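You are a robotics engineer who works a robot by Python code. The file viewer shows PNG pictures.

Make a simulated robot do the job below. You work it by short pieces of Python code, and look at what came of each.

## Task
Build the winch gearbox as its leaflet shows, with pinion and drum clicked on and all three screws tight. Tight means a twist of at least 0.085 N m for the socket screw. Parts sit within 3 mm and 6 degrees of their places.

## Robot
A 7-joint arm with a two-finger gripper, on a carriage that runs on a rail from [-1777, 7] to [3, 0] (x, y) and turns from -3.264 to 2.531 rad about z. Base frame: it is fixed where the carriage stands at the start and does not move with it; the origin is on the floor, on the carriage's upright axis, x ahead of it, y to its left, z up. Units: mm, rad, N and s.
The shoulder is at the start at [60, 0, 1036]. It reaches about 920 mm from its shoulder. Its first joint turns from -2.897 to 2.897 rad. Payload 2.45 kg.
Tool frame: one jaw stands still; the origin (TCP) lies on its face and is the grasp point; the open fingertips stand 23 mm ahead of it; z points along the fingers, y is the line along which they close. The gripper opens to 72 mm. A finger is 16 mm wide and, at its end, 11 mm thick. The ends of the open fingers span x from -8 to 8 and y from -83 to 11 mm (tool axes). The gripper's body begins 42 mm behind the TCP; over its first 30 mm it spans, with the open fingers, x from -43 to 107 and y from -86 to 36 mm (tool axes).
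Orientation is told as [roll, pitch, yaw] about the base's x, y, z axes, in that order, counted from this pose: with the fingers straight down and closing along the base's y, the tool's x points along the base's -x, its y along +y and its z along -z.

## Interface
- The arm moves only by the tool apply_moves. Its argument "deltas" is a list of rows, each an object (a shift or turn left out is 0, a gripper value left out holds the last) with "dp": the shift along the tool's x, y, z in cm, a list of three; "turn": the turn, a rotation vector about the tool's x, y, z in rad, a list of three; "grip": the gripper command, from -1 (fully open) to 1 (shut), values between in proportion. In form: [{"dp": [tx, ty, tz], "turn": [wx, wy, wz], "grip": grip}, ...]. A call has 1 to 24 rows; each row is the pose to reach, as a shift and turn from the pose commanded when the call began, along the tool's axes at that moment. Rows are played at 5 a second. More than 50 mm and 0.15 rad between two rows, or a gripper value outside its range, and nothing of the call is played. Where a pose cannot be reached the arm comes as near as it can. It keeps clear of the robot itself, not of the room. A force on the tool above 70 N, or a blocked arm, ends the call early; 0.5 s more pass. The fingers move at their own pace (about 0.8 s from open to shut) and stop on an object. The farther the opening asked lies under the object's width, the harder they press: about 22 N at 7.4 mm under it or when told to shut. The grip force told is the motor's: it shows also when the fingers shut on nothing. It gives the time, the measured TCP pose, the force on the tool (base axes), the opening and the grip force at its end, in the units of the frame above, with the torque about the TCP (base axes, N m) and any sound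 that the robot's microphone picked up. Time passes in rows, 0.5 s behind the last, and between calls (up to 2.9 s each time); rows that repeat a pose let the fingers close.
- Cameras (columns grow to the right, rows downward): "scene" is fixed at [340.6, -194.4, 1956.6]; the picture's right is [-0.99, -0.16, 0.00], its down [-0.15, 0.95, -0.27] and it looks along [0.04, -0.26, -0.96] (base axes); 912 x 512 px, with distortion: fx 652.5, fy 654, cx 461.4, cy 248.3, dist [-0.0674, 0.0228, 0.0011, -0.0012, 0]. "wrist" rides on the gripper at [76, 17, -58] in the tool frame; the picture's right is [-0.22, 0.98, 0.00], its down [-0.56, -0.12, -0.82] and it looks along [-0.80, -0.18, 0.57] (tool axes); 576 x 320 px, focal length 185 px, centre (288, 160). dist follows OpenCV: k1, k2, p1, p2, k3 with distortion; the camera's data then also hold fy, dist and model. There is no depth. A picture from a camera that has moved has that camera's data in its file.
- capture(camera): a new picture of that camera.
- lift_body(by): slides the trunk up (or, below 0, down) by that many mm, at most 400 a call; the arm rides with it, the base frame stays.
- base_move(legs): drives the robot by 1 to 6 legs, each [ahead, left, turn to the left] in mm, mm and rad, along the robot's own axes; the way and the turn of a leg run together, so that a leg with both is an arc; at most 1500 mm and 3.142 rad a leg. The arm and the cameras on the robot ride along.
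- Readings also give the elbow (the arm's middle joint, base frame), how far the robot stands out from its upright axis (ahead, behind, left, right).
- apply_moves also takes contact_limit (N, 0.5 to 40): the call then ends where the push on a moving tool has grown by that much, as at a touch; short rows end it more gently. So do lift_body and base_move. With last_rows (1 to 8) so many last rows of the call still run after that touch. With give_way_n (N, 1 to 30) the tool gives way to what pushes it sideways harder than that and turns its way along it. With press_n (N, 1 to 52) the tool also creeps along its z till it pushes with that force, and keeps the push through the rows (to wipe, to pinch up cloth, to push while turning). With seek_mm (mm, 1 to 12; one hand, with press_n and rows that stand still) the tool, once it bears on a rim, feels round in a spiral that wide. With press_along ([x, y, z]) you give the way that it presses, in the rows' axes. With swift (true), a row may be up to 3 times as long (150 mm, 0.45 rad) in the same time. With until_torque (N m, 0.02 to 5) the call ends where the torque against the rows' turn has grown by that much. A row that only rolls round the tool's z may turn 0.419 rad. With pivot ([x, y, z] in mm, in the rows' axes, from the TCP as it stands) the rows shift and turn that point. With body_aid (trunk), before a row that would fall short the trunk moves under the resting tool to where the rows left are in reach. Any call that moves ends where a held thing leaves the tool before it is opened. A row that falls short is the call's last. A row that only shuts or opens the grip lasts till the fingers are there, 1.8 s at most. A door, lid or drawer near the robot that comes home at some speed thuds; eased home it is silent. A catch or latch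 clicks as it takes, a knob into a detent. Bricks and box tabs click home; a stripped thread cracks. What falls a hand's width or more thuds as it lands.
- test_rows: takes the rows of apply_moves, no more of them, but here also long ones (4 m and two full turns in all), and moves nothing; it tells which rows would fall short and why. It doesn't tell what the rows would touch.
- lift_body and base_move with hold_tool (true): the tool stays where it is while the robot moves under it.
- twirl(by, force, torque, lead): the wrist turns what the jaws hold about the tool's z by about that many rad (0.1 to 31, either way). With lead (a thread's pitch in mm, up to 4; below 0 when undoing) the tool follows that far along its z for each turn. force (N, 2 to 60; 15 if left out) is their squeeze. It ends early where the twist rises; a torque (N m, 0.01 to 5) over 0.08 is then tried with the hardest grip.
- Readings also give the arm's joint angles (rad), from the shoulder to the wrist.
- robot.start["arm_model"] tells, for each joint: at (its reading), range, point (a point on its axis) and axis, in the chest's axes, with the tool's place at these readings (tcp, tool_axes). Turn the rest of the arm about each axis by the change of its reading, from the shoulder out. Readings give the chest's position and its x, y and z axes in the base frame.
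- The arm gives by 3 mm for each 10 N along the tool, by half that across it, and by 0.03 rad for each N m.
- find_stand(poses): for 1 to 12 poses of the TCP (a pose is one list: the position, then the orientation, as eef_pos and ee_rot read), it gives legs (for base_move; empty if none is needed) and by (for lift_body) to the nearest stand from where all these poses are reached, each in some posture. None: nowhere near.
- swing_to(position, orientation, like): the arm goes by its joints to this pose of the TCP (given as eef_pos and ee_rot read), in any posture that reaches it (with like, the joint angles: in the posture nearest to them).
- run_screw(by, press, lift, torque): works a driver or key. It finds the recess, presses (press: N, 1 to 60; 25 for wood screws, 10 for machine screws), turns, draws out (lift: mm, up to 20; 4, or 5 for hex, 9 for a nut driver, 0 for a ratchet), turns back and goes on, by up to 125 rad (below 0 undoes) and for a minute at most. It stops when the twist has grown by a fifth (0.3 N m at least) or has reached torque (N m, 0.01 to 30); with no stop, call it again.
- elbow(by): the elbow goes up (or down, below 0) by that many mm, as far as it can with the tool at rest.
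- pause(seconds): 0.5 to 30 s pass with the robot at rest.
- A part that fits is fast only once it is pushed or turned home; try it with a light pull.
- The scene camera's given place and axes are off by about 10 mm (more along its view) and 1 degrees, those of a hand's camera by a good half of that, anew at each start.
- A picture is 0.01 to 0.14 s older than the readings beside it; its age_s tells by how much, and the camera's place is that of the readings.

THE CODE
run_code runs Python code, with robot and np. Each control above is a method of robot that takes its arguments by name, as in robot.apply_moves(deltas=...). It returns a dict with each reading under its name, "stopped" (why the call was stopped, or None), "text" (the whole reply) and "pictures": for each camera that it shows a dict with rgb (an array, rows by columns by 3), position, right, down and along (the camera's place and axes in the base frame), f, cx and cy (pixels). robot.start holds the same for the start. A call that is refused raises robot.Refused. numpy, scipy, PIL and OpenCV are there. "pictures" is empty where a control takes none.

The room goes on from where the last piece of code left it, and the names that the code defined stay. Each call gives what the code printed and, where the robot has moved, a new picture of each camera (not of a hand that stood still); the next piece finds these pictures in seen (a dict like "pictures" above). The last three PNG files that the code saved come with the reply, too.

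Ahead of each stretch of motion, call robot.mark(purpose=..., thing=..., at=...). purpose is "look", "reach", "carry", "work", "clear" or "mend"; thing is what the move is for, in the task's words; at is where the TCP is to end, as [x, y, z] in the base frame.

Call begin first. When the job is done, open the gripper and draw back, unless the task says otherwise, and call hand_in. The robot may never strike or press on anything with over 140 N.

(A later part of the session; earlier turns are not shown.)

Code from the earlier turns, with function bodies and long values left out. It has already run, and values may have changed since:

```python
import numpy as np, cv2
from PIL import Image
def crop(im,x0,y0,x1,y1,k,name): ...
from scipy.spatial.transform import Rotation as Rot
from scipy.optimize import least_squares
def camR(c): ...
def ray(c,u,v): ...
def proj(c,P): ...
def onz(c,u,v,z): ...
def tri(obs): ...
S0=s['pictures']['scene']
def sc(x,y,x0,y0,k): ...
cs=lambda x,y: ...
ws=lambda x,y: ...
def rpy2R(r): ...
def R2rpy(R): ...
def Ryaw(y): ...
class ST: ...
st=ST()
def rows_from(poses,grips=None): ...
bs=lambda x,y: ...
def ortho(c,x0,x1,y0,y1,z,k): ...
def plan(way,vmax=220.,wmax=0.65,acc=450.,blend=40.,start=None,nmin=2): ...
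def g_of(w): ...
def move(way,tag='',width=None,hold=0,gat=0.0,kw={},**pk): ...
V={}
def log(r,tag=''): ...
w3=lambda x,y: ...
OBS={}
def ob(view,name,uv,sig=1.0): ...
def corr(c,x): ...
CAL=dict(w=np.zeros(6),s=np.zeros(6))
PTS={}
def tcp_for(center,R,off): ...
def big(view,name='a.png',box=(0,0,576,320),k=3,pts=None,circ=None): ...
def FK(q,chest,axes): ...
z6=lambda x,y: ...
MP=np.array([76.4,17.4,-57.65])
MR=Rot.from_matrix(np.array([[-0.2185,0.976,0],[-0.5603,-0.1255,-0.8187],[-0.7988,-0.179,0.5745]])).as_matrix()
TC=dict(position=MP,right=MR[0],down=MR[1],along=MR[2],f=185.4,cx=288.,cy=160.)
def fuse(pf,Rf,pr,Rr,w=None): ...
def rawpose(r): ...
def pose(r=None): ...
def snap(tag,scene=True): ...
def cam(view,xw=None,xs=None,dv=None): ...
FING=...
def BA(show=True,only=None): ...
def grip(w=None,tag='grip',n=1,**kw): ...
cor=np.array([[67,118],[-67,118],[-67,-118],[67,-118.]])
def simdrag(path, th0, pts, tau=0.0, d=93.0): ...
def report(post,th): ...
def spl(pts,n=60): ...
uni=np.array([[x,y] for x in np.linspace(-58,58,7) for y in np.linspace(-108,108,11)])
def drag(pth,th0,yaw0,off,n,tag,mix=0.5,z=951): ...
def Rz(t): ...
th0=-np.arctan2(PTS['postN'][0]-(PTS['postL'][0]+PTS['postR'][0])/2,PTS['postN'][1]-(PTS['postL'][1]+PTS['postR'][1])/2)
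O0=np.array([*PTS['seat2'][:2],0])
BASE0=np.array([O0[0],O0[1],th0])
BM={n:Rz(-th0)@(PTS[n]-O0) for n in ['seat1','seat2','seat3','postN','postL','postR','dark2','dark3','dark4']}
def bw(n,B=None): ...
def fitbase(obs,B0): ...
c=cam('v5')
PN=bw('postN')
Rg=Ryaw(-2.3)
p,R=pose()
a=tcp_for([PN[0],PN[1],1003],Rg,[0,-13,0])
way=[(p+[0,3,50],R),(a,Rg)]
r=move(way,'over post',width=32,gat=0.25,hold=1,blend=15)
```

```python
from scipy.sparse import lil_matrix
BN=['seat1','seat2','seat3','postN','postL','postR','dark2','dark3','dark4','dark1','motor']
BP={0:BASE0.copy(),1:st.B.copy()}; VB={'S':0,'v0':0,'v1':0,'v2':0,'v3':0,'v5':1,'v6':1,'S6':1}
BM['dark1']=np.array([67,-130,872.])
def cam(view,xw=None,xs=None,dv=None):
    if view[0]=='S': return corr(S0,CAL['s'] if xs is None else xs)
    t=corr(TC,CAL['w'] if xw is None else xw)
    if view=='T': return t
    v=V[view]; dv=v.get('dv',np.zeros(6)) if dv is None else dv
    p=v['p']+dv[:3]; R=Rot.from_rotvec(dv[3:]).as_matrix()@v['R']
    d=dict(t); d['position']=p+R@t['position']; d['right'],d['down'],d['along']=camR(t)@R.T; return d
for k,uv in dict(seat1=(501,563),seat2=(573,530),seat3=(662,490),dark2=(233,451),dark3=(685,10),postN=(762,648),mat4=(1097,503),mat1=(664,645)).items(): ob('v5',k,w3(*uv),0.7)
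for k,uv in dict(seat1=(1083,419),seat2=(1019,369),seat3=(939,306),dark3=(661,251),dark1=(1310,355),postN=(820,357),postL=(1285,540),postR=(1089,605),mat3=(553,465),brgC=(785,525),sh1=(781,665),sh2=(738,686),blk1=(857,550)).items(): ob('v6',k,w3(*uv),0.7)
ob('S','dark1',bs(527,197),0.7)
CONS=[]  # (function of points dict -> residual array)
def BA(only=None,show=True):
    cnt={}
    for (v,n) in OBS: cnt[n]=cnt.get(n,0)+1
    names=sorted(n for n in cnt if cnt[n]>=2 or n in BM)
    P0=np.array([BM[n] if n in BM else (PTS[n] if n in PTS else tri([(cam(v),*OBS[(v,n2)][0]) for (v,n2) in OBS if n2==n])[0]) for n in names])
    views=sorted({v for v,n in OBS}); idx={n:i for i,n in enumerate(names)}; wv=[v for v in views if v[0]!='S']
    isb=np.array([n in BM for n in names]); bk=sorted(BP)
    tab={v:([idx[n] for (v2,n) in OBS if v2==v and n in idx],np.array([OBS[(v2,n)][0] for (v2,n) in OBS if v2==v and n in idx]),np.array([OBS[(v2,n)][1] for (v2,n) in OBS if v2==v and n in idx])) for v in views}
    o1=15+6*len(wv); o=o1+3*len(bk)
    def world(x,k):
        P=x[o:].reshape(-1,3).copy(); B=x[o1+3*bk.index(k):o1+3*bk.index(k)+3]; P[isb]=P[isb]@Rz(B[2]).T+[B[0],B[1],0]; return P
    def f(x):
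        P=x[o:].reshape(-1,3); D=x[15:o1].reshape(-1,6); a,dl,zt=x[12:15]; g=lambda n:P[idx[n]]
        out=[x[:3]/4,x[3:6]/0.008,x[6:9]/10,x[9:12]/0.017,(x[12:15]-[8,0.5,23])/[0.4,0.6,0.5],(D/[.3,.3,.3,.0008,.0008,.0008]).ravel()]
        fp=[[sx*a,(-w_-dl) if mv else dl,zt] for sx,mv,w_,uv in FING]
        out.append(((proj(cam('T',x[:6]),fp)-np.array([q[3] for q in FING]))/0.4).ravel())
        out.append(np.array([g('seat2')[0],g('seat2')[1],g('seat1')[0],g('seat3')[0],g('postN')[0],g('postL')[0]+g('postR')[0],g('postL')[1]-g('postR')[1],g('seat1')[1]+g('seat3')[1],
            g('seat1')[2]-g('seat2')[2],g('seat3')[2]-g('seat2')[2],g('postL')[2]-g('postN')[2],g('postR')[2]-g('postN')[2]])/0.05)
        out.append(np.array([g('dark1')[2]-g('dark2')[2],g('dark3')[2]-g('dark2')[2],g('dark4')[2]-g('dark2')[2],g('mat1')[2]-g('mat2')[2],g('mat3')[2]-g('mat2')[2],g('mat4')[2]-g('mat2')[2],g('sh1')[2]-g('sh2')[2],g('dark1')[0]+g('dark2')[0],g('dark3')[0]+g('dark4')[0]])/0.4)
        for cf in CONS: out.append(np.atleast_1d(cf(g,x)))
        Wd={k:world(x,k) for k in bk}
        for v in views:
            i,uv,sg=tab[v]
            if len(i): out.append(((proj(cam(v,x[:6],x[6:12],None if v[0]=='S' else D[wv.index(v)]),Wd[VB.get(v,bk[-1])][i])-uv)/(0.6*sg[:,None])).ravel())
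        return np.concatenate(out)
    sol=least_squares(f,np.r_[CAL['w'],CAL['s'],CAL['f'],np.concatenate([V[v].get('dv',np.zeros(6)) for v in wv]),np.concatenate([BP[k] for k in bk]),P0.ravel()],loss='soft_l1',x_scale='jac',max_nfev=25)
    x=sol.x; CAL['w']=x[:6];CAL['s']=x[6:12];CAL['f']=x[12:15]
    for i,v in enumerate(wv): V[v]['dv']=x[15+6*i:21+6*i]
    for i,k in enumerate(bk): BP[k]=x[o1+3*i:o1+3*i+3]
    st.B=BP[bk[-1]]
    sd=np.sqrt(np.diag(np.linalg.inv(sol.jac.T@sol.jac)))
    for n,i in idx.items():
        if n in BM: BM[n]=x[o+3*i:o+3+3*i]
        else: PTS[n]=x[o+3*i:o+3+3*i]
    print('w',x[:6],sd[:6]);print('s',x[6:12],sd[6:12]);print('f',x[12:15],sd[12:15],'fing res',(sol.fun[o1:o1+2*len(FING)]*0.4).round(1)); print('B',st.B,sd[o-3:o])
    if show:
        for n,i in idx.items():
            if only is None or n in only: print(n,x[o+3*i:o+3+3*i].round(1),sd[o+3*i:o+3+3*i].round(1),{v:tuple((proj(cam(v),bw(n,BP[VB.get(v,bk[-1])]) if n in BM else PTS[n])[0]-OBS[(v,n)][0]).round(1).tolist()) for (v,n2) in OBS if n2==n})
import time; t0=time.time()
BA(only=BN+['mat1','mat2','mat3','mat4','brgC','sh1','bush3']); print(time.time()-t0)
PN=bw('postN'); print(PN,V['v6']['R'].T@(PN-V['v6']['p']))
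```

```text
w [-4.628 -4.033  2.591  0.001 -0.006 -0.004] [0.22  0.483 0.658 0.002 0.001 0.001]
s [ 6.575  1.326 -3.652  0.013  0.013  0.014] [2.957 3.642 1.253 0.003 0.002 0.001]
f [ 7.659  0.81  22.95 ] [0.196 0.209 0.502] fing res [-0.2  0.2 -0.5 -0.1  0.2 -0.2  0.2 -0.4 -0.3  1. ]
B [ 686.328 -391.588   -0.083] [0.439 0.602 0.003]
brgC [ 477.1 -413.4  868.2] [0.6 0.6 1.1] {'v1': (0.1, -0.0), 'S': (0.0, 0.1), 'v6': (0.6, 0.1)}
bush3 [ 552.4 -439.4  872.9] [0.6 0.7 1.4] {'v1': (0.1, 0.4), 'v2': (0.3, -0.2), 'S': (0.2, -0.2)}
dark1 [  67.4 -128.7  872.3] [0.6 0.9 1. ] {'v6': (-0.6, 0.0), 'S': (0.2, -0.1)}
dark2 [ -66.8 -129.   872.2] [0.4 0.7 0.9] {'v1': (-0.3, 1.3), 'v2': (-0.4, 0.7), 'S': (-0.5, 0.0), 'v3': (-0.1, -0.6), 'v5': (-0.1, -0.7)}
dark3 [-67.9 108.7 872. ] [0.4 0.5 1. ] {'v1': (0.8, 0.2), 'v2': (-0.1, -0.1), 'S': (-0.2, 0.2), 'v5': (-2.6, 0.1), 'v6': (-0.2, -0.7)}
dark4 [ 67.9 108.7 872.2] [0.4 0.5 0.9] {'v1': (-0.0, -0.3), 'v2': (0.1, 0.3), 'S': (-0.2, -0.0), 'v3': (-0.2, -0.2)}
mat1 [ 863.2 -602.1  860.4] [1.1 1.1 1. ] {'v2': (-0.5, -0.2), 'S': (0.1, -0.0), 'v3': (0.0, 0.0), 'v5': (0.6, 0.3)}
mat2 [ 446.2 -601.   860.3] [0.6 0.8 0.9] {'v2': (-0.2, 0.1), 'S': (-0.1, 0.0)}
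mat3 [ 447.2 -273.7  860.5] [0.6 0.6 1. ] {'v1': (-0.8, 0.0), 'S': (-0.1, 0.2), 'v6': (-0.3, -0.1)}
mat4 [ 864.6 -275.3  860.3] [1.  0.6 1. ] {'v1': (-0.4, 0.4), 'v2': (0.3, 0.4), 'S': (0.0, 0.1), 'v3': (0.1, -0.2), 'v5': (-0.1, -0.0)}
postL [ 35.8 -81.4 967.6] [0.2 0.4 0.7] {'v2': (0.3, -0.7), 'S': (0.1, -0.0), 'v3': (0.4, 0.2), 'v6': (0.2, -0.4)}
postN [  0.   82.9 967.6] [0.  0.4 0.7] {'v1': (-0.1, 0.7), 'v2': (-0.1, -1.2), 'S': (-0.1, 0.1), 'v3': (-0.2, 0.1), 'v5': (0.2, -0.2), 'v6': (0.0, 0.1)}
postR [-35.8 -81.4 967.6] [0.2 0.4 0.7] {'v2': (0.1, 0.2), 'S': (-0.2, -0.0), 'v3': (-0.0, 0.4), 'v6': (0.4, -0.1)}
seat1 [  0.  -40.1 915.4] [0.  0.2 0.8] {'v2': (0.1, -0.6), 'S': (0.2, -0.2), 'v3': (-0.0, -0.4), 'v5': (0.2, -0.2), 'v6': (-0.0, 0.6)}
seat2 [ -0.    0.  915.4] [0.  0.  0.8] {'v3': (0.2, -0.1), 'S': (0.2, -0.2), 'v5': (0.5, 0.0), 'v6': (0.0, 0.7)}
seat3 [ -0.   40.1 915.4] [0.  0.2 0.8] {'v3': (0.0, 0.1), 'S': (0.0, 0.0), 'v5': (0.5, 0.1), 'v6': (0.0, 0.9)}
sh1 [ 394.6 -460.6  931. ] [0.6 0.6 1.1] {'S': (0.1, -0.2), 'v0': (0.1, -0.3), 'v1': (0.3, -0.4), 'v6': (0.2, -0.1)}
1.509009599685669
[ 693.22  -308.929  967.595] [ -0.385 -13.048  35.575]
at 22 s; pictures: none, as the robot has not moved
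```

```python
Rg=Ryaw(-2.68)
a=tcp_for([PN[0],PN[1],985],Ryaw(-2.55),[0,-12,0]); b=tcp_for([PN[0],PN[1],948],Rg,[0,-7.8,0])
r=move([(a,Ryaw(-2.55)),(b,Rg)],'down',vmax=90,width=24)
r=grip()
robot.mark(purpose='carry',thing='gearbox base',at=[525,-260,948])
def drag(pth,yaws,off,n,tag,z=948):
    P=spl(pth,120)
    sdist=np.r_[0,np.cumsum(np.linalg.norm(np.diff(P,axis=0),axis=1))]
    u=np.arange(1,n+1)/n; u=0.7*u+0.3*(0.5-0.5*np.cos(np.pi*u)); ps=[]
    for ui in u:
        R=Ryaw(np.interp(ui,np.linspace(0,1,len(yaws)),yaws)); d=ui*sdist[-1]; ps.append((tcp_for([np.interp(d,sdist,P[:,0]),np.interp(d,sdist,P[:,1]),z],R,off),R))
    return log(robot.apply_moves(deltas=rows_from(ps)),tag)
r=drag([PN[:2],(672,-261),(645,-238),(615,-229)],[-2.68,-2.52,-2.2],[0,-7,0],22,'drag1')
v=snap('v7'); big('v7')
```

```text
down t=23.7 p=[697.0, -315.6, 947.8] rot=[0.001, 0.001, -2.68] F=[1.7, -1.1, 2.4] T=[0.01, -0.03, 0.0] w=24.0 g=0.1 stop=None 
grip t=24.5 p=[696.4, -315.6, 948.0] rot=[0.0, 0.001, -2.68] F=[0.0, -0.7, 2.0] T=[-0.01, -0.01, -0.02] w=13.5 g=22.0 stop=None mean force: [0.83, -0.93, 0.98]
drag1 t=29.3 p=[622.7, -236.6, 945.0] rot=[0.007, -0.004, -2.203] F=[3.0, -5.3, 0.7] T=[-0.33, -0.59, -0.1] w=13.5 g=21.7 stop=None
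at 29 s; pictures: scene, wrist, a.png
```

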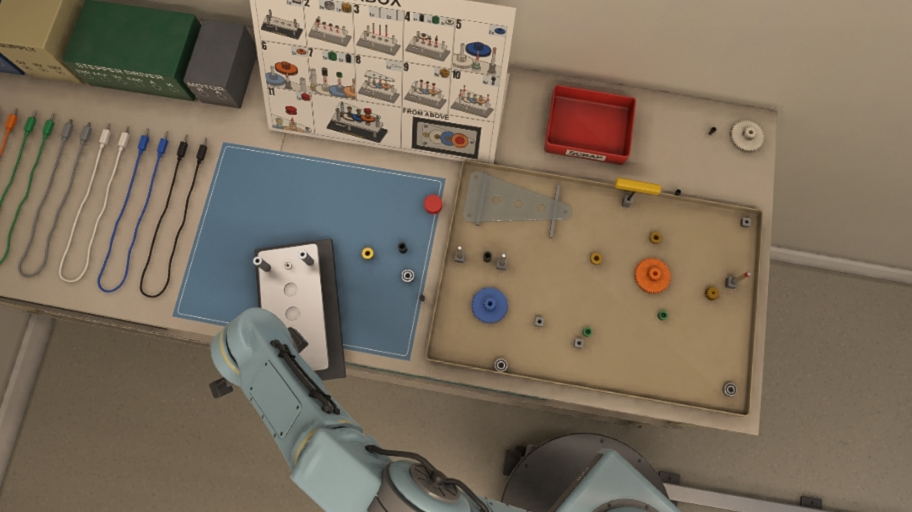

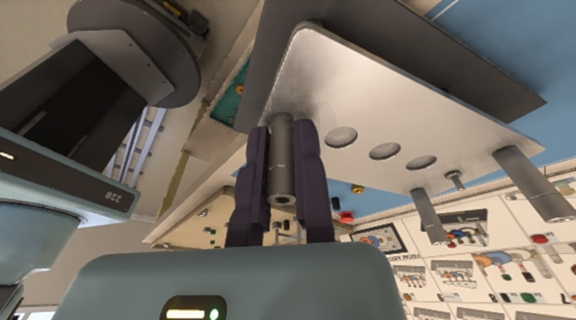

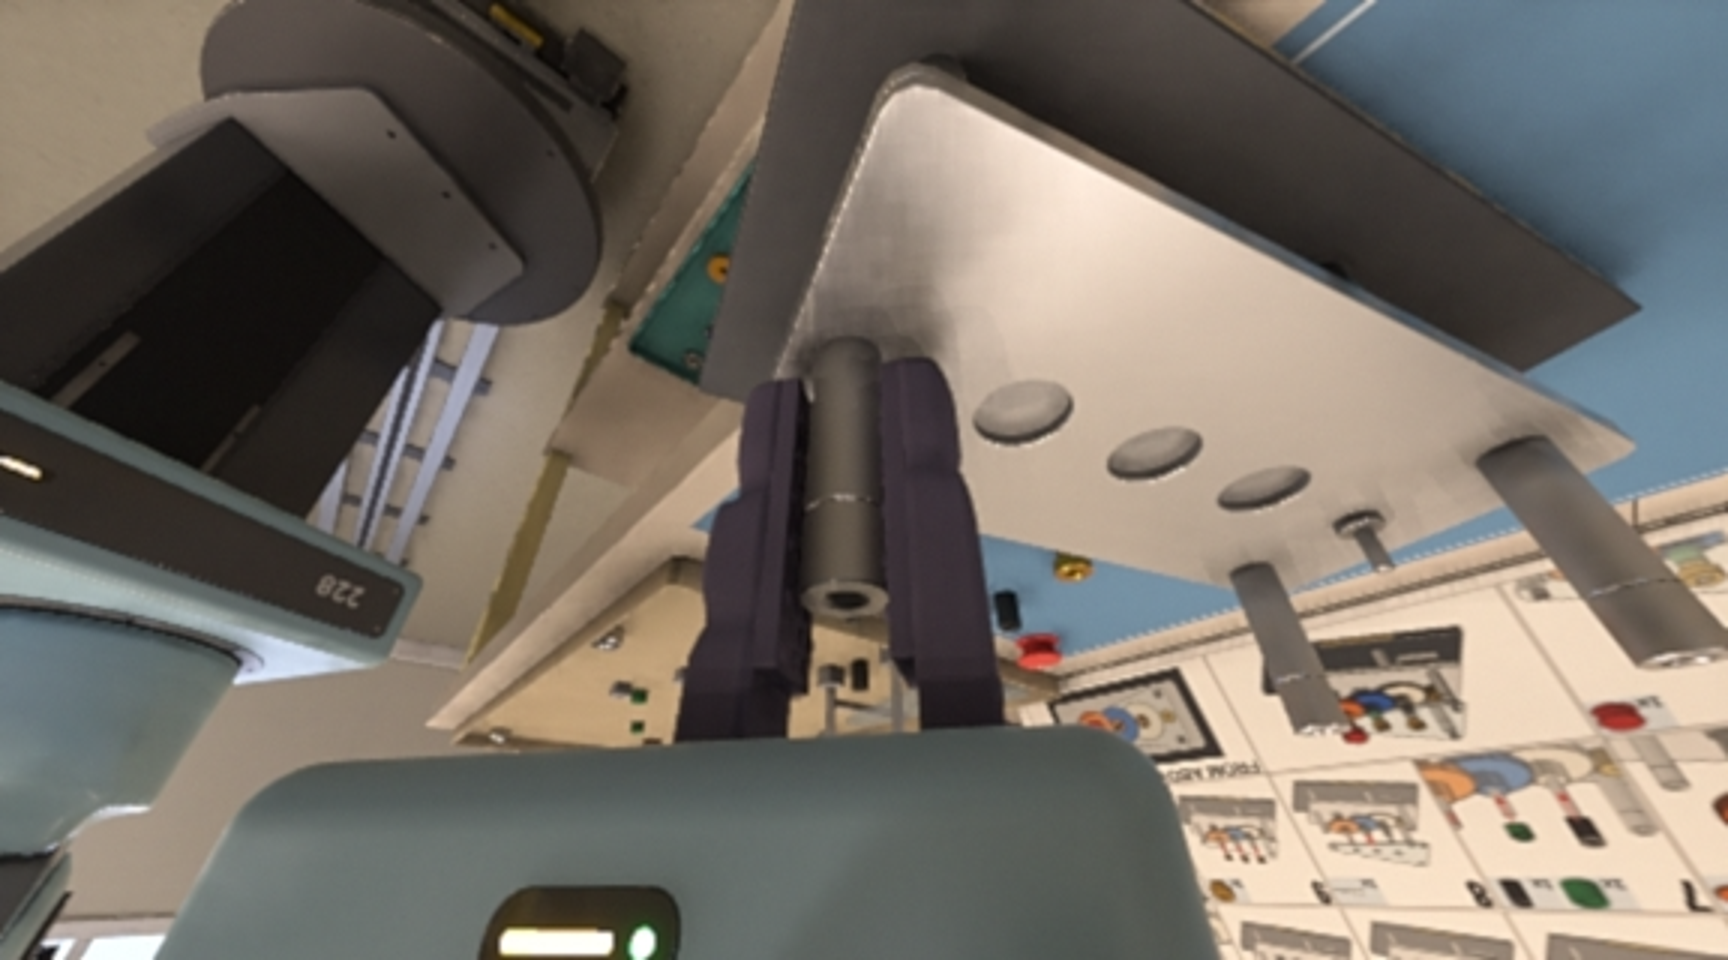

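```python
c=cam('v7')
B=fitbase([(c,'seat1',w3(1264,487)),(c,'seat2',w3(1154,452)),(c,'seat3',w3(1023,411)),(c,'dark1',w3(1641,307)),(c,'postN',w3(845,598)),(c,'postR',w3(1320,730))],[640,-310,0.35])
st.B=B; PN=bw('postN'); print(PN, V['v7']['R'].T@(PN-V['v7']['p']))
def overlayS(im,pts,box,k,name):
    x0,y0,x1,y1=box
    o=np.array(Image.fromarray(im[y0:y1,x0:x1]).resize((int((x1-x0)*k),int((y1-y0)*k)),Image.BICUBIC))
    for q in (proj(cam('S'),pts)+0.5-[x0,y0])*k: cv2.drawMarker(o,(int(q[0]),int(q[1])),(255,0,255),cv2.MARKER_CROSS,10,1)
    Image.fromarray(o).save(name)
overlayS(V['v7']['s']['rgb'],[bw(n) for n in BM],(220,200,460,400),5,'a.png')
print('edge',[onz(cam('S'),*uv,860) for uv in [bs(303,1040),bs(900,1150),(760,433)]])
P=spl([(693.2,-309),(672,-261),(645,-238),(617,-232)])
for nm,pts in(('corners',cor),('uniform',uni)): print(nm,np.degrees(simdrag(P,-0.083,pts,5)[-1]))
for pth in [[PN[:2],(580,-224),(545,-232),(515,-258)],[PN[:2],(580,-222),(540,-230),(505,-265)]]:
    P=spl(pth)
    for nm,pts in(('corners',cor),('uniform',uni)):
        for tau in (0,10):
            th=simdrag(P,st.B[2],pts,tau); print(nm,tau,report(P[-1],th[-1]),'maxCy',max(report(p,t)['C'][1] for p,t in zip(P,th)))
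```

```text
base [ 645.6 -306. ] 16.99 res [ 0.5  0.3  1.1 -0.1  0.5 -1.1 -1.  -0.6 -0.7  1.5 -0.1  0.5]
[ 621.405 -226.669  967.595] [  6.402  -5.833 -21.993]
edge [array([ 754.749, -256.144,  860.   ]), array([ 545.582, -256.369,  860.   ]), array([-144.268, -254.295,  860.   ])]
corners 14.622474105170495
uniform 24.23784214401801
corners 0 {'C': array([ 581., -324.]), 'th': np.float64(45.0), 'rL': np.float64(744.0), 'rR': np.float64(726.0), 'xmin': np.float64(450.0), 'bush3': np.float64(25.0), 'brgC': np.float64(59.0), 'scr3': np.float64(63.0)} maxCy -306.0
corners 10 {'C': array([ 582., -323.]), 'th': np.float64(46.0), 'rL': np.float64(744.0), 'rR': np.float64(727.0), 'xmin': np.float64(450.0), 'bush3': np.float64(27.0), 'brgC': np.float64(60.0), 'scr3': np.float64(64.0)} maxCy -306.0
uniform 0 {'C': array([ 593., -309.]), 'th': np.float64(57.0), 'rL': np.float64(744.0), 'rR': np.float64(738.0), 'xmin': np.float64(458.0), 'bush3': np.float64(55.0), 'brgC': np.float64(73.0), 'scr3': np.float64(68.0)} maxCy -300.0
uniform 10 {'C': array([ 595., -305.]), 'th': np.float64(59.0), 'rL': np.float64(743.0), 'rR': np.float64(739.0), 'xmin': np.float64(459.0), 'bush3': np.float64(60.0), 'brgC': np.float64(75.0), 'scr3': np.float64(68.0)} maxCy -298.0
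corners 0 {'C': array([ 575., -326.]), 'th': np.float64(49.0), 'rL': np.float64(739.0), 'rR': np.float64(725.0), 'xmin': np.float64(442.0), 'bush3': np.float64(23.0), 'brgC': np.float64(52.0), 'scr3': np.float64(53.0)} maxCy -303.0
corners 10 {'C': array([ 576., -326.]), 'th': np.float64(49.0), 'rL': np.float64(739.0), 'rR': np.float64(726.0), 'xmin': np.float64(442.0), 'bush3': np.float64(25.0), 'brgC': np.float64(53.0), 'scr3': np.float64(54.0)} maxCy -303.0
uniform 0 {'C': array([ 587., -309.]), 'th': np.float64(62.0), 'rL': np.float64(736.0), 'rR': np.float64(736.0), 'xmin': np.float64(451.0), 'bush3': np.float64(55.0), 'brgC': np.float64(66.0), 'scr3': np.float64(57.0)} maxCy -296.0
uniform 10 {'C': array([ 589., -305.]), 'th': np.float64(65.0), 'rL': np.float64(734.0), 'rR': np.float64(737.0), 'xmin': np.float64(454.0), 'bush3': np.float64(61.0), 'brgC': np.float64(68.0), 'scr3': np.float64(57.0)} maxCy -294.0
at 29 s; pictures: a.png
```

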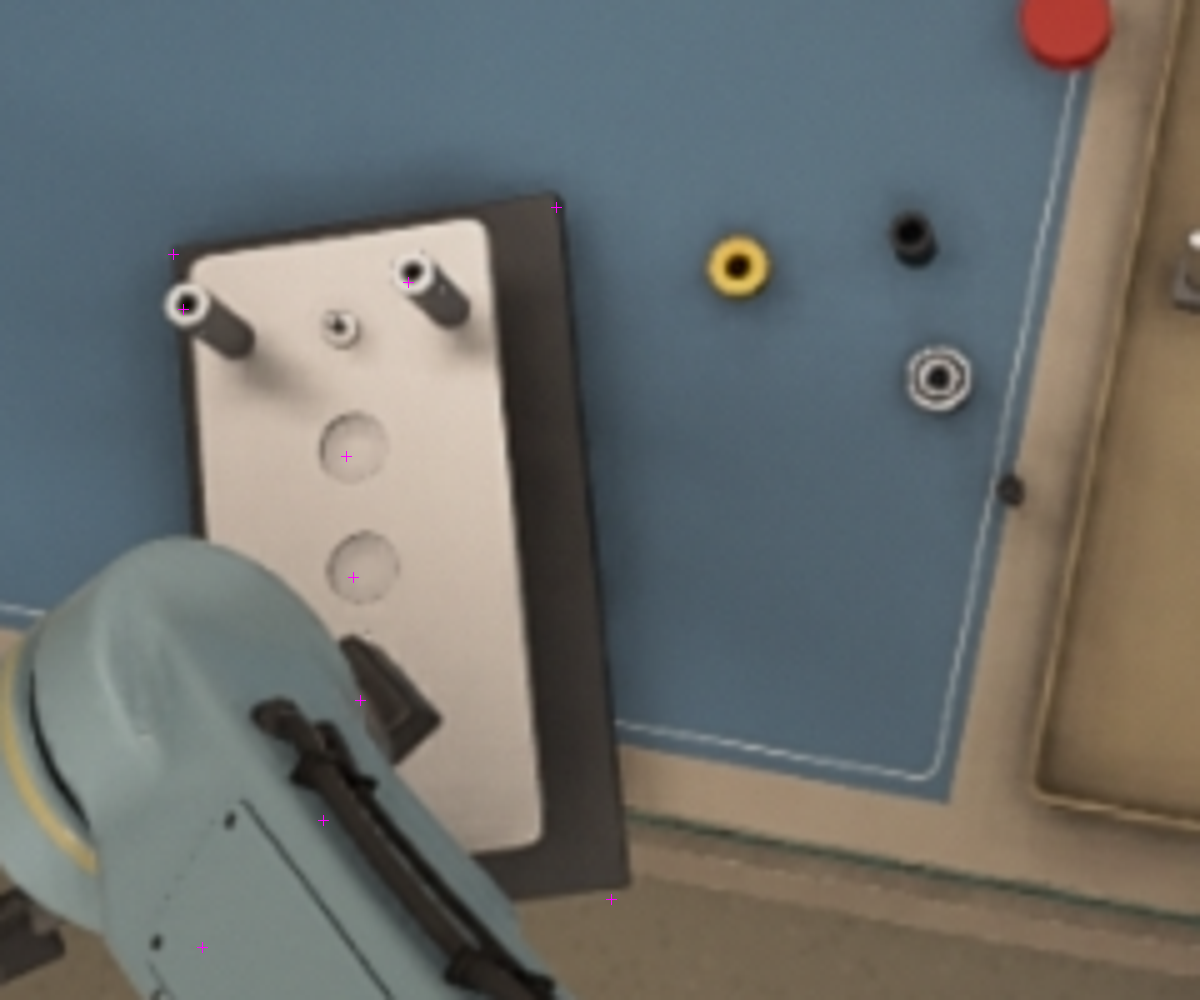

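```python
p,R=pose(); off=[3,-6.8,0]; p0=p+R@off; print(p0)
r=drag([p0[:2],(590,-225),(560,-228)],[-2.2,-1.95,-1.78],off,12,'drag2',z=948)
v=snap('v8'); big('v8')
```

```text
[ 619.138 -229.153  945.421]
drag2 t=32.1 p=[567.8, -227.6, 946.4] rot=[0.005, 0.004, -1.778] F=[7.8, 2.5, -2.4] T=[0.03, -0.65, -0.04] w=14.1 g=22.0 stop=None
at 32 s; pictures: scene, wrist, a.png
```

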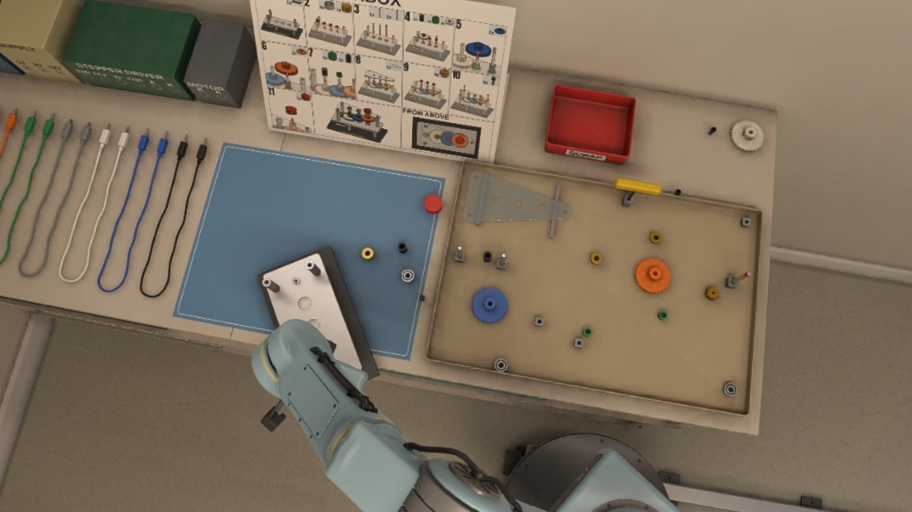

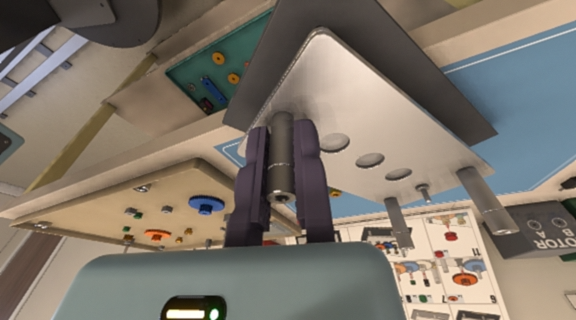

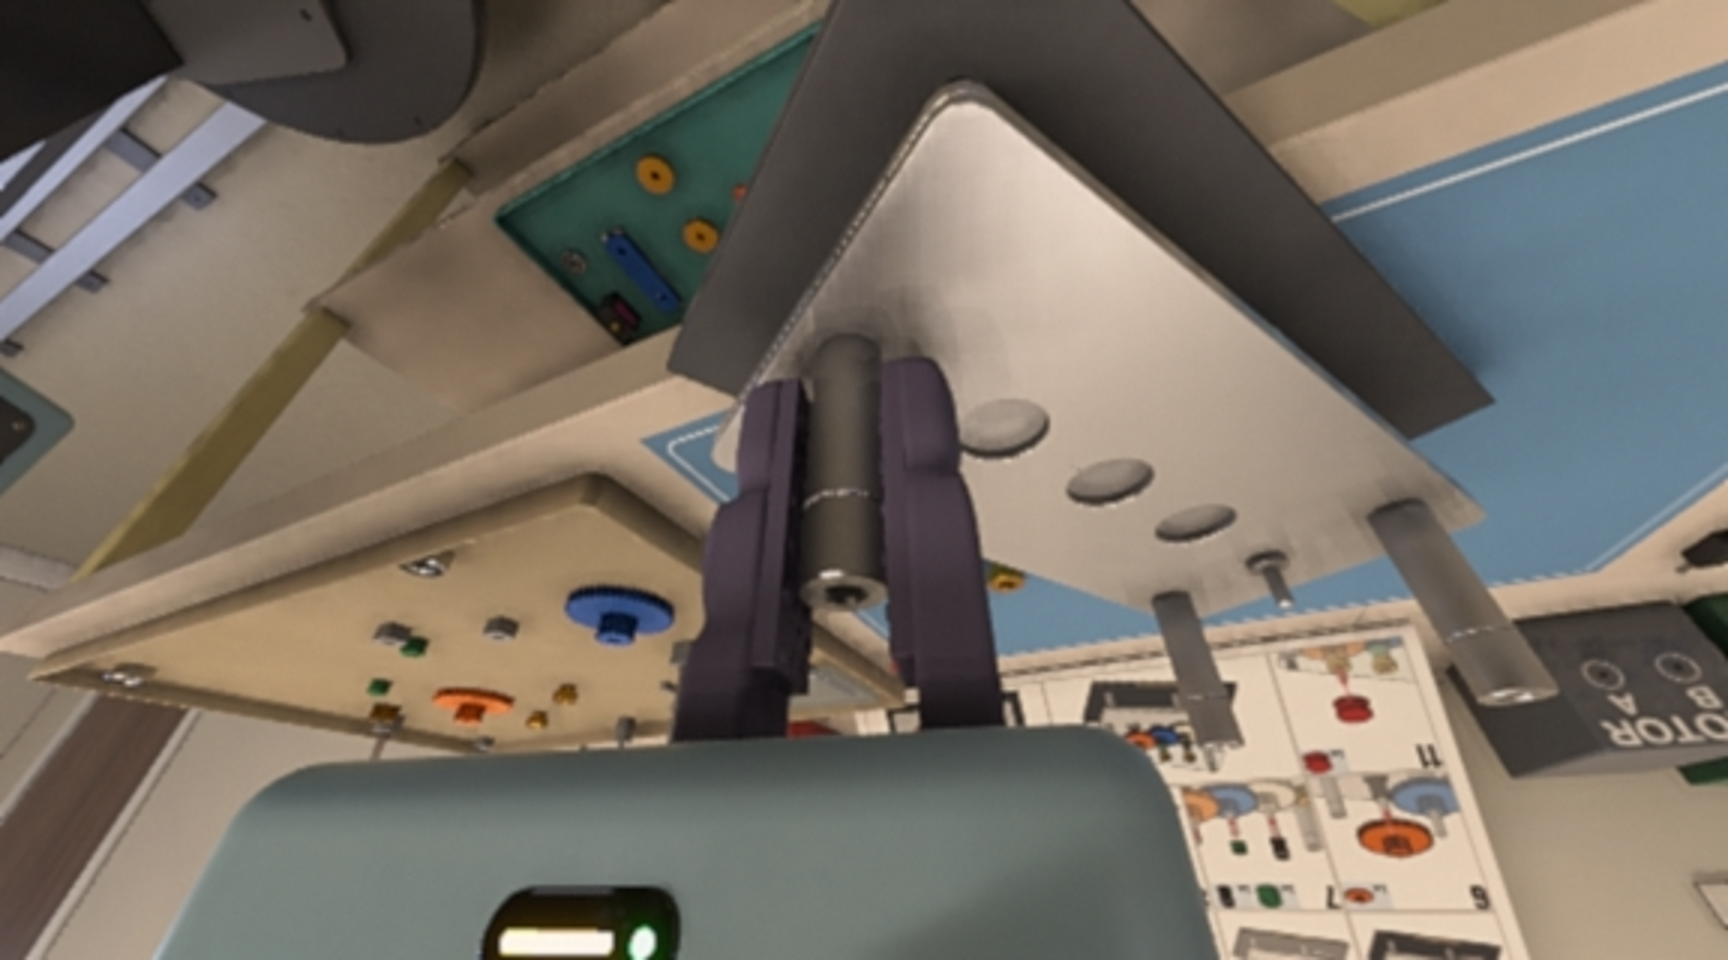

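```python
p,R=pose(); off=[4,-6.8,0]; p0=p+R@off; print(p0)
r=drag([p0[:2],(535,-237),(508,-266)],[-1.778,-1.5,-1.35],off,16,'drag3',z=948)
v=snap('v9'); big('v9')
crop(v['s']['rgb'],220,200,460,400,5,'b.png')
```

```text
[ 561.082 -222.761  946.917]
drag3 t=35.2 p=[521.6, -261.0, 953.1] rot=[0.008, 0.008, -1.426] F=[0.8, 0.4, 0.0] T=[0.01, 0.01, 0.01] w=0.0 g=17.4 stop=stopped in row 14: the held thing left the tool; the commanded pose is now the measured one stopped in row 14: the held thing left the tool; the commanded pose is now the measured one
at 35 s; pictures: scene, wrist, a.png, b.png
```

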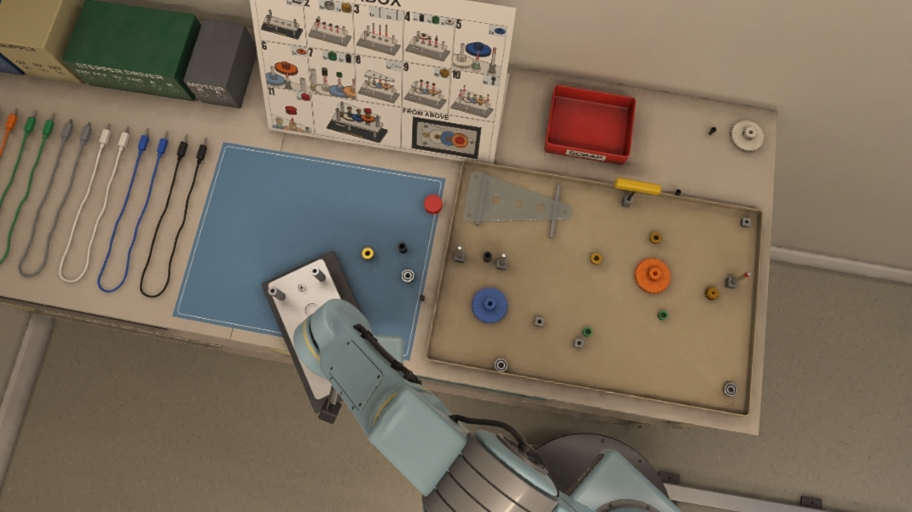

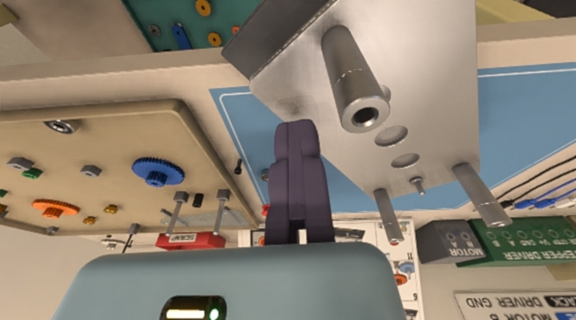

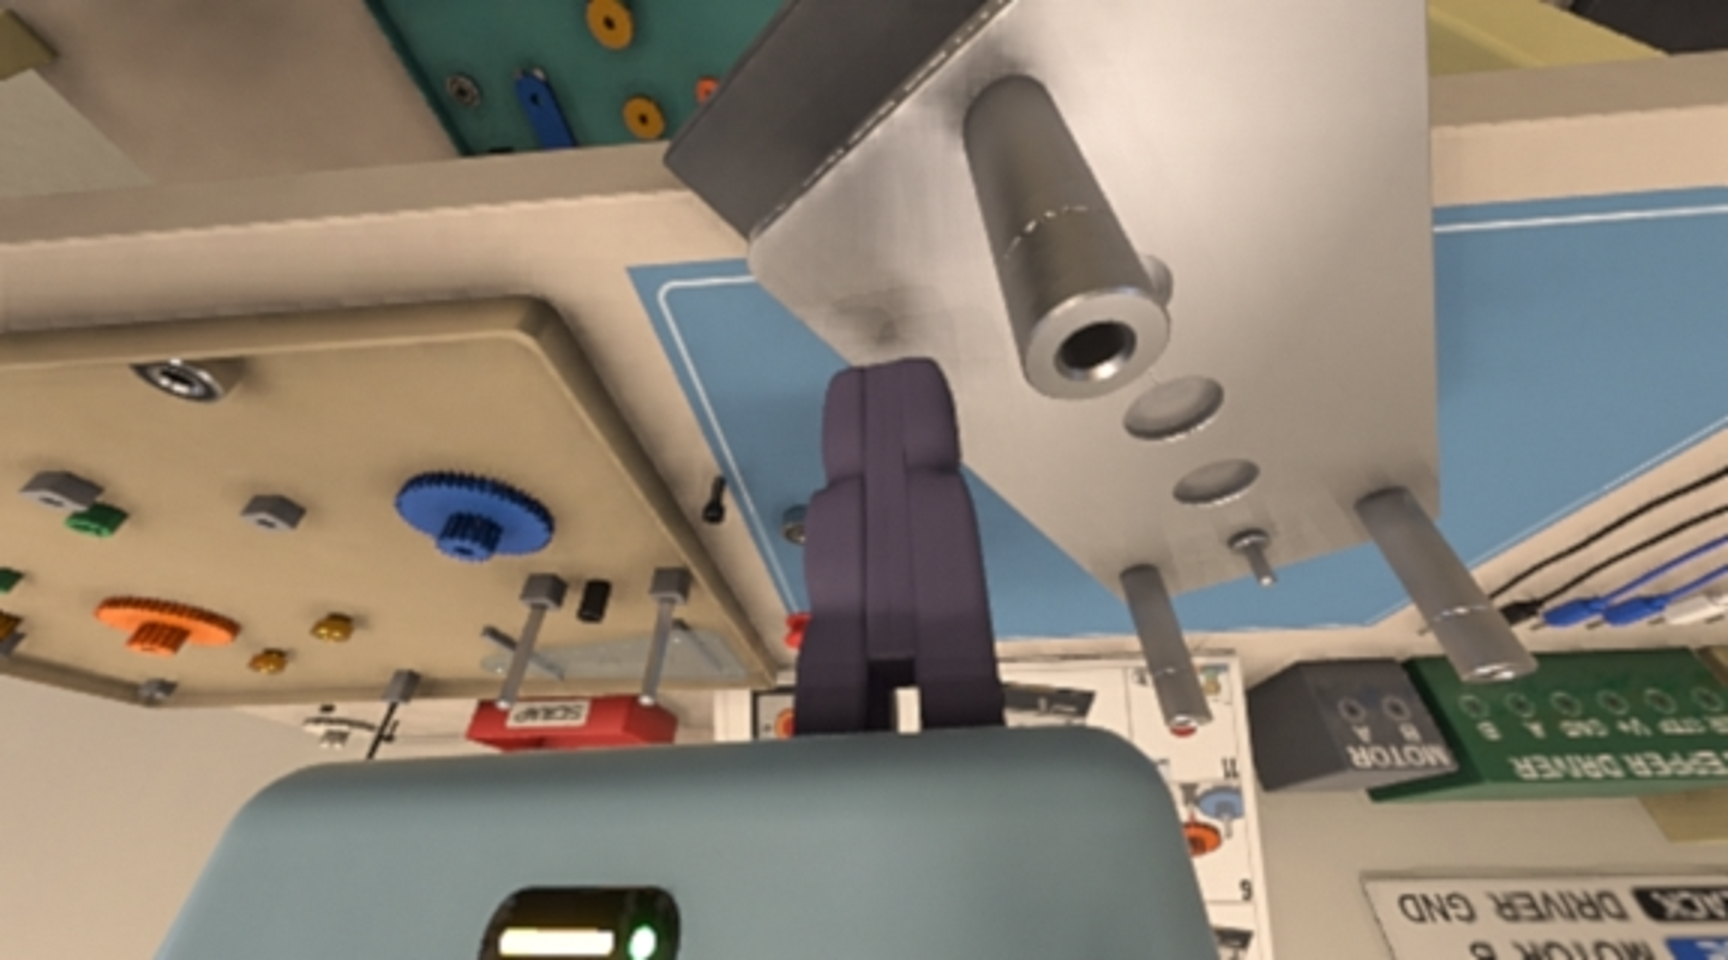

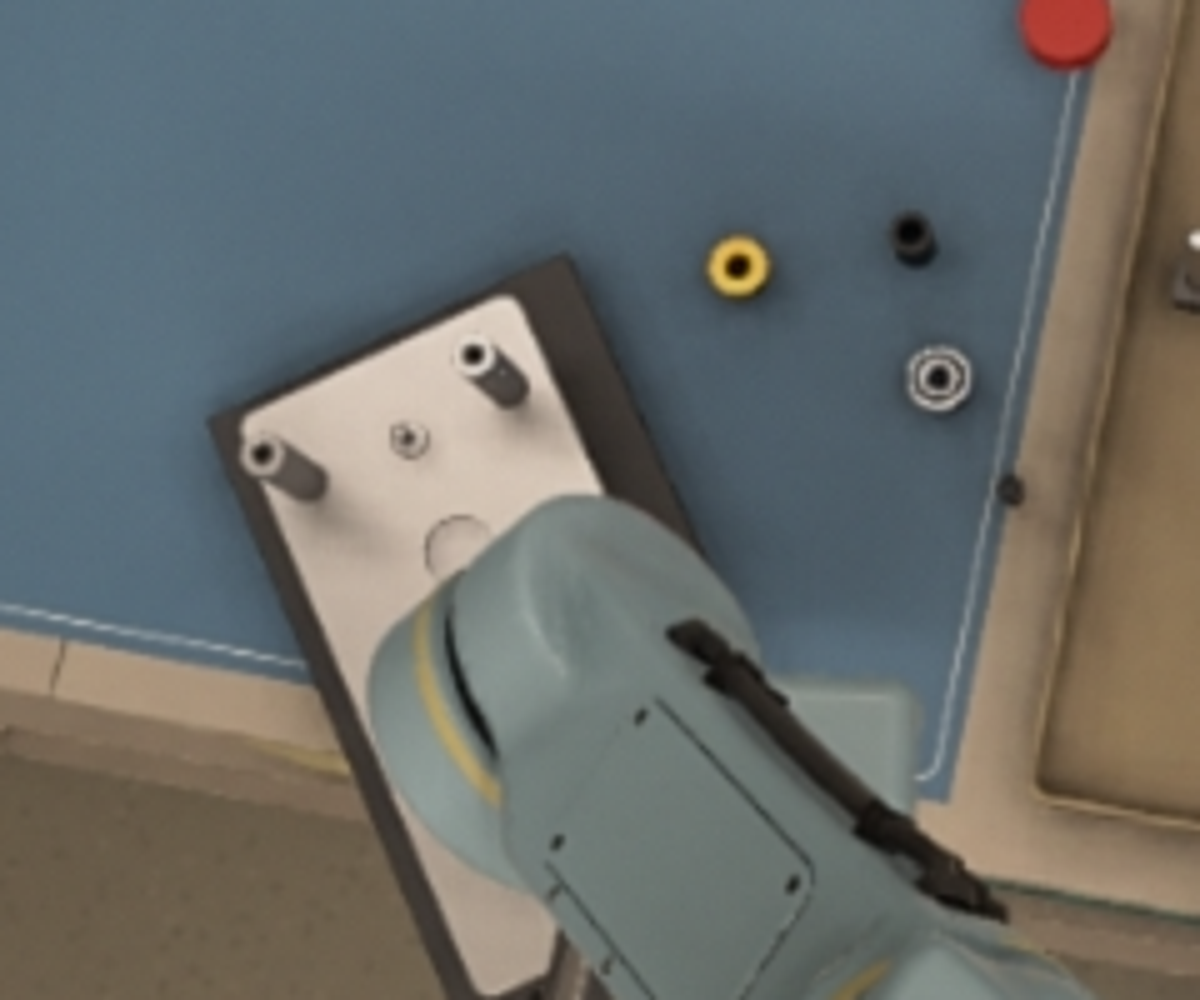

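```python
s5=lambda x,y: sc(x,y,220,200,5)
c=cam('v9'); cS=cam('S')
B=fitbase([(c,'seat1',w3(1216,482)),(c,'seat2',w3(1174,407)),(c,'postN',w3(1097,342)),(c,'dark3',w3(666,162)),(c,'postL',w3(1498,670)),(cS,'postL',s5(261,454)),(cS,'postR',s5(473,354)),(cS,'dark1',s5(208,420)),(cS,'dark2',s5(568,254))],[610,-300,0.6])
st.B=B; PN=bw('postN'); print(PN, V['v9']['R'].T@(PN-V['v9']['p']))
for pth in [[PN[:2],(525,-246),(503,-272)],[PN[:2],(522,-248),(495,-280)]]:
    P=spl(pth)
    for nm,pts in(('corners',cor),('uniform',uni)):
            th=simdrag(P,st.B[2],pts,0); print(nm,report(P[-1],th[-1]))
```

```text
base [ 590. -286.] 35.88 res [ 0.3 -0.2  0.5  0.4  1.5  4.9 -4.2 -3.1  0.8  1.   0.4  1.3  0.2  1.6  0.   2.3 -0.3  2. ]
[ 541.418 -218.8    967.595] [ 38.261  26.816 -14.146]
corners {'C': array([ 576., -330.]), 'th': np.float64(52.0), 'rL': np.float64(740.0), 'rR': np.float64(730.0), 'xmin': np.float64(442.0), 'bush3': np.float64(24.0), 'brgC': np.float64(49.0), 'scr3': np.float64(48.0)}
uniform {'C': array([ 582., -320.]), 'th': np.float64(59.0), 'rL': np.float64(738.0), 'rR': np.float64(736.0), 'xmin': np.float64(447.0), 'bush3': np.float64(40.0), 'brgC': np.float64(56.0), 'scr3': np.float64(50.0)}
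corners {'C': array([ 571., -334.]), 'th': np.float64(54.0), 'rL': np.float64(736.0), 'rR': np.float64(730.0), 'xmin': np.float64(436.0), 'bush3': np.float64(19.0), 'brgC': np.float64(41.0), 'scr3': np.float64(38.0)}
uniform {'C': array([ 578., -323.]), 'th': np.float64(63.0), 'rL': np.float64(733.0), 'rR': np.float64(735.0), 'xmin': np.float64(442.0), 'bush3': np.float64(38.0), 'brgC': np.float64(49.0), 'scr3': np.float64(39.0)}
at 35 s; pictures: none, as the robot has not moved
```

```python
for k in ['v3','v4','v5','v6','v7','v8','v9']:
    v=V[k]; w=v['w']
    if 'r' in v:
        pf,Rf=FK(v['r']['joint angles'],v['r']['chest position'],v['r']['chest axes'])
        print(k,'cam-FK',(w['position']-Rf@MP-pf).round(1),'read-FK',(np.array(v['r']['eef_pos'])-pf).round(1),Rot.from_matrix(camR(w).T@MR@Rf.T).as_rotvec().round(4),v['r']['chest position'])
w=seen['wrist']; print(w['position'],V['v9']['w']['position'], np.abs(w['rgb'].astype(int)-V['v9']['w']['rgb']).mean())
f=lambda x: np.concatenate([proj(cc,Rot.from_rotvec([x[3],x[4],0]).apply(bw(n,x[:3])-[590,-286,860])+[590,-286,860+x[5]])[0]-uv for cc,n,uv in [(c,'seat1',w3(1216,482)),(c,'seat2',w3(1174,407)),(c,'postN',w3(1097,342)),(c,'dark3',w3(666,162)),(c,'postL',w3(1498,670)),(cS,'postL',s5(261,454)),(cS,'postR',s5(473,354)),(cS,'dark1',s5(208,420)),(cS,'dark2',s5(568,254))]])
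so=least_squares(f,np.r_[B,0,0,0]); print(so.x,so.fun.round(1))
print([ (n,(proj(c,PTS[n])[0]*3+1.5).round()) for n in ['mat3','blue','sh1','sh2','h3']])
```

```text
v4 cam-FK [-0.5  0.8 -1.1] read-FK [-1.3  0.5  1.2] [-0.    -0.001  0.001] [-0.4, -0.7, 1035.6]
v5 cam-FK [0.4 2.7 0.6] read-FK [0.  3.3 1.1] [ 0.002 -0.    -0.   ] [-0.8, -0.4, 1035.2]
v6 cam-FK [-2.   1.7  0. ] read-FK [-0.1  1.   0.2] [-0.002  0.001  0.001] [-0.7, -0.5, 1035.2]
v7 cam-FK [-2.5  0.2  0.6] read-FK [-0.4 -1.5 -0.8] [-0.002 -0.001 -0.   ] [1.3, -0.3, 1035.5]
v8 cam-FK [ 0.7 -0.3  0.3] read-FK [ 1.1  0.6 -0.9] [-0.001 -0.001  0.002] [0.4, -0.1, 1036.2]
v9 cam-FK [-1.2  0.8 -0.3] read-FK [ 1.1 -0.7  0.1] [-0.     0.     0.002] [-1.4, -0.1, 1035.8]
[ 525.2 -182.  1011.2] [ 525.2 -182.  1011.2] 0.8008011429398149
[ 591.177 -289.698    0.627   -0.021   -0.001   -2.229] [-0.3  0.  -0.3  0.5  0.2  0.   0.2 -0.1 -0.3 -0.   0.2  0.5 -0.2  0.7 -0.1  0.4 -0.7 -0.1]
[('mat3', array([628., 271.])), ('blue', array([469., 548.])), ('sh1', array([650., 697.])), ('sh2', array([508., 701.])), ('h3', array([272., 520.]))]
at 35 s; pictures: none, as the robot has not moved
```

```python
x=so.x; PN=Rot.from_rotvec([x[3],x[4],0]).apply(bw('postN',x[:3])-[590,-286,860])+[590,-286,860+x[5]]; print(PN)
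st.B=x[:3].copy()
Rg=Ryaw(0.3); p,R=pose()
a=tcp_for([PN[0],PN[1],1002],Rg,[0,-13,0])
way=[(p+[0,0,48],R),(a,Rg)]
robot.mark(purpose='mend',thing='gearbox base',at=[float(q) for q in tcp_for([PN[0],PN[1],946],Rg,[0,-7.5,0])])
print(robot.test_rows(deltas=rows_from(plan(way))[:24])['text'],len(plan(way)))
r=move(way,'over post',width=32,gat=0.25,hold=1,blend=15); print(r['joint angles'])
v=snap('v10'); big('v10',pts=[PN])
crop(v['s']['rgb'],220,220,460,420,5,'b.png')
```

```text
[ 542.348 -220.275  963.931]
every row is in reach 17
over post t=39.1 p=[539.4, -205.9, 1002.7] rot=[0.001, -0.001, 0.297] F=[0.2, -0.5, -0.2] T=[-0.01, 0.0, 0.03] w=32.0 g=0.0 stop=None 
[-0.066, 0.565, 0.246, 1.707, -0.447, 1.042, -0.775]
at 39 s; pictures: scene, wrist, a.png, b.png
```

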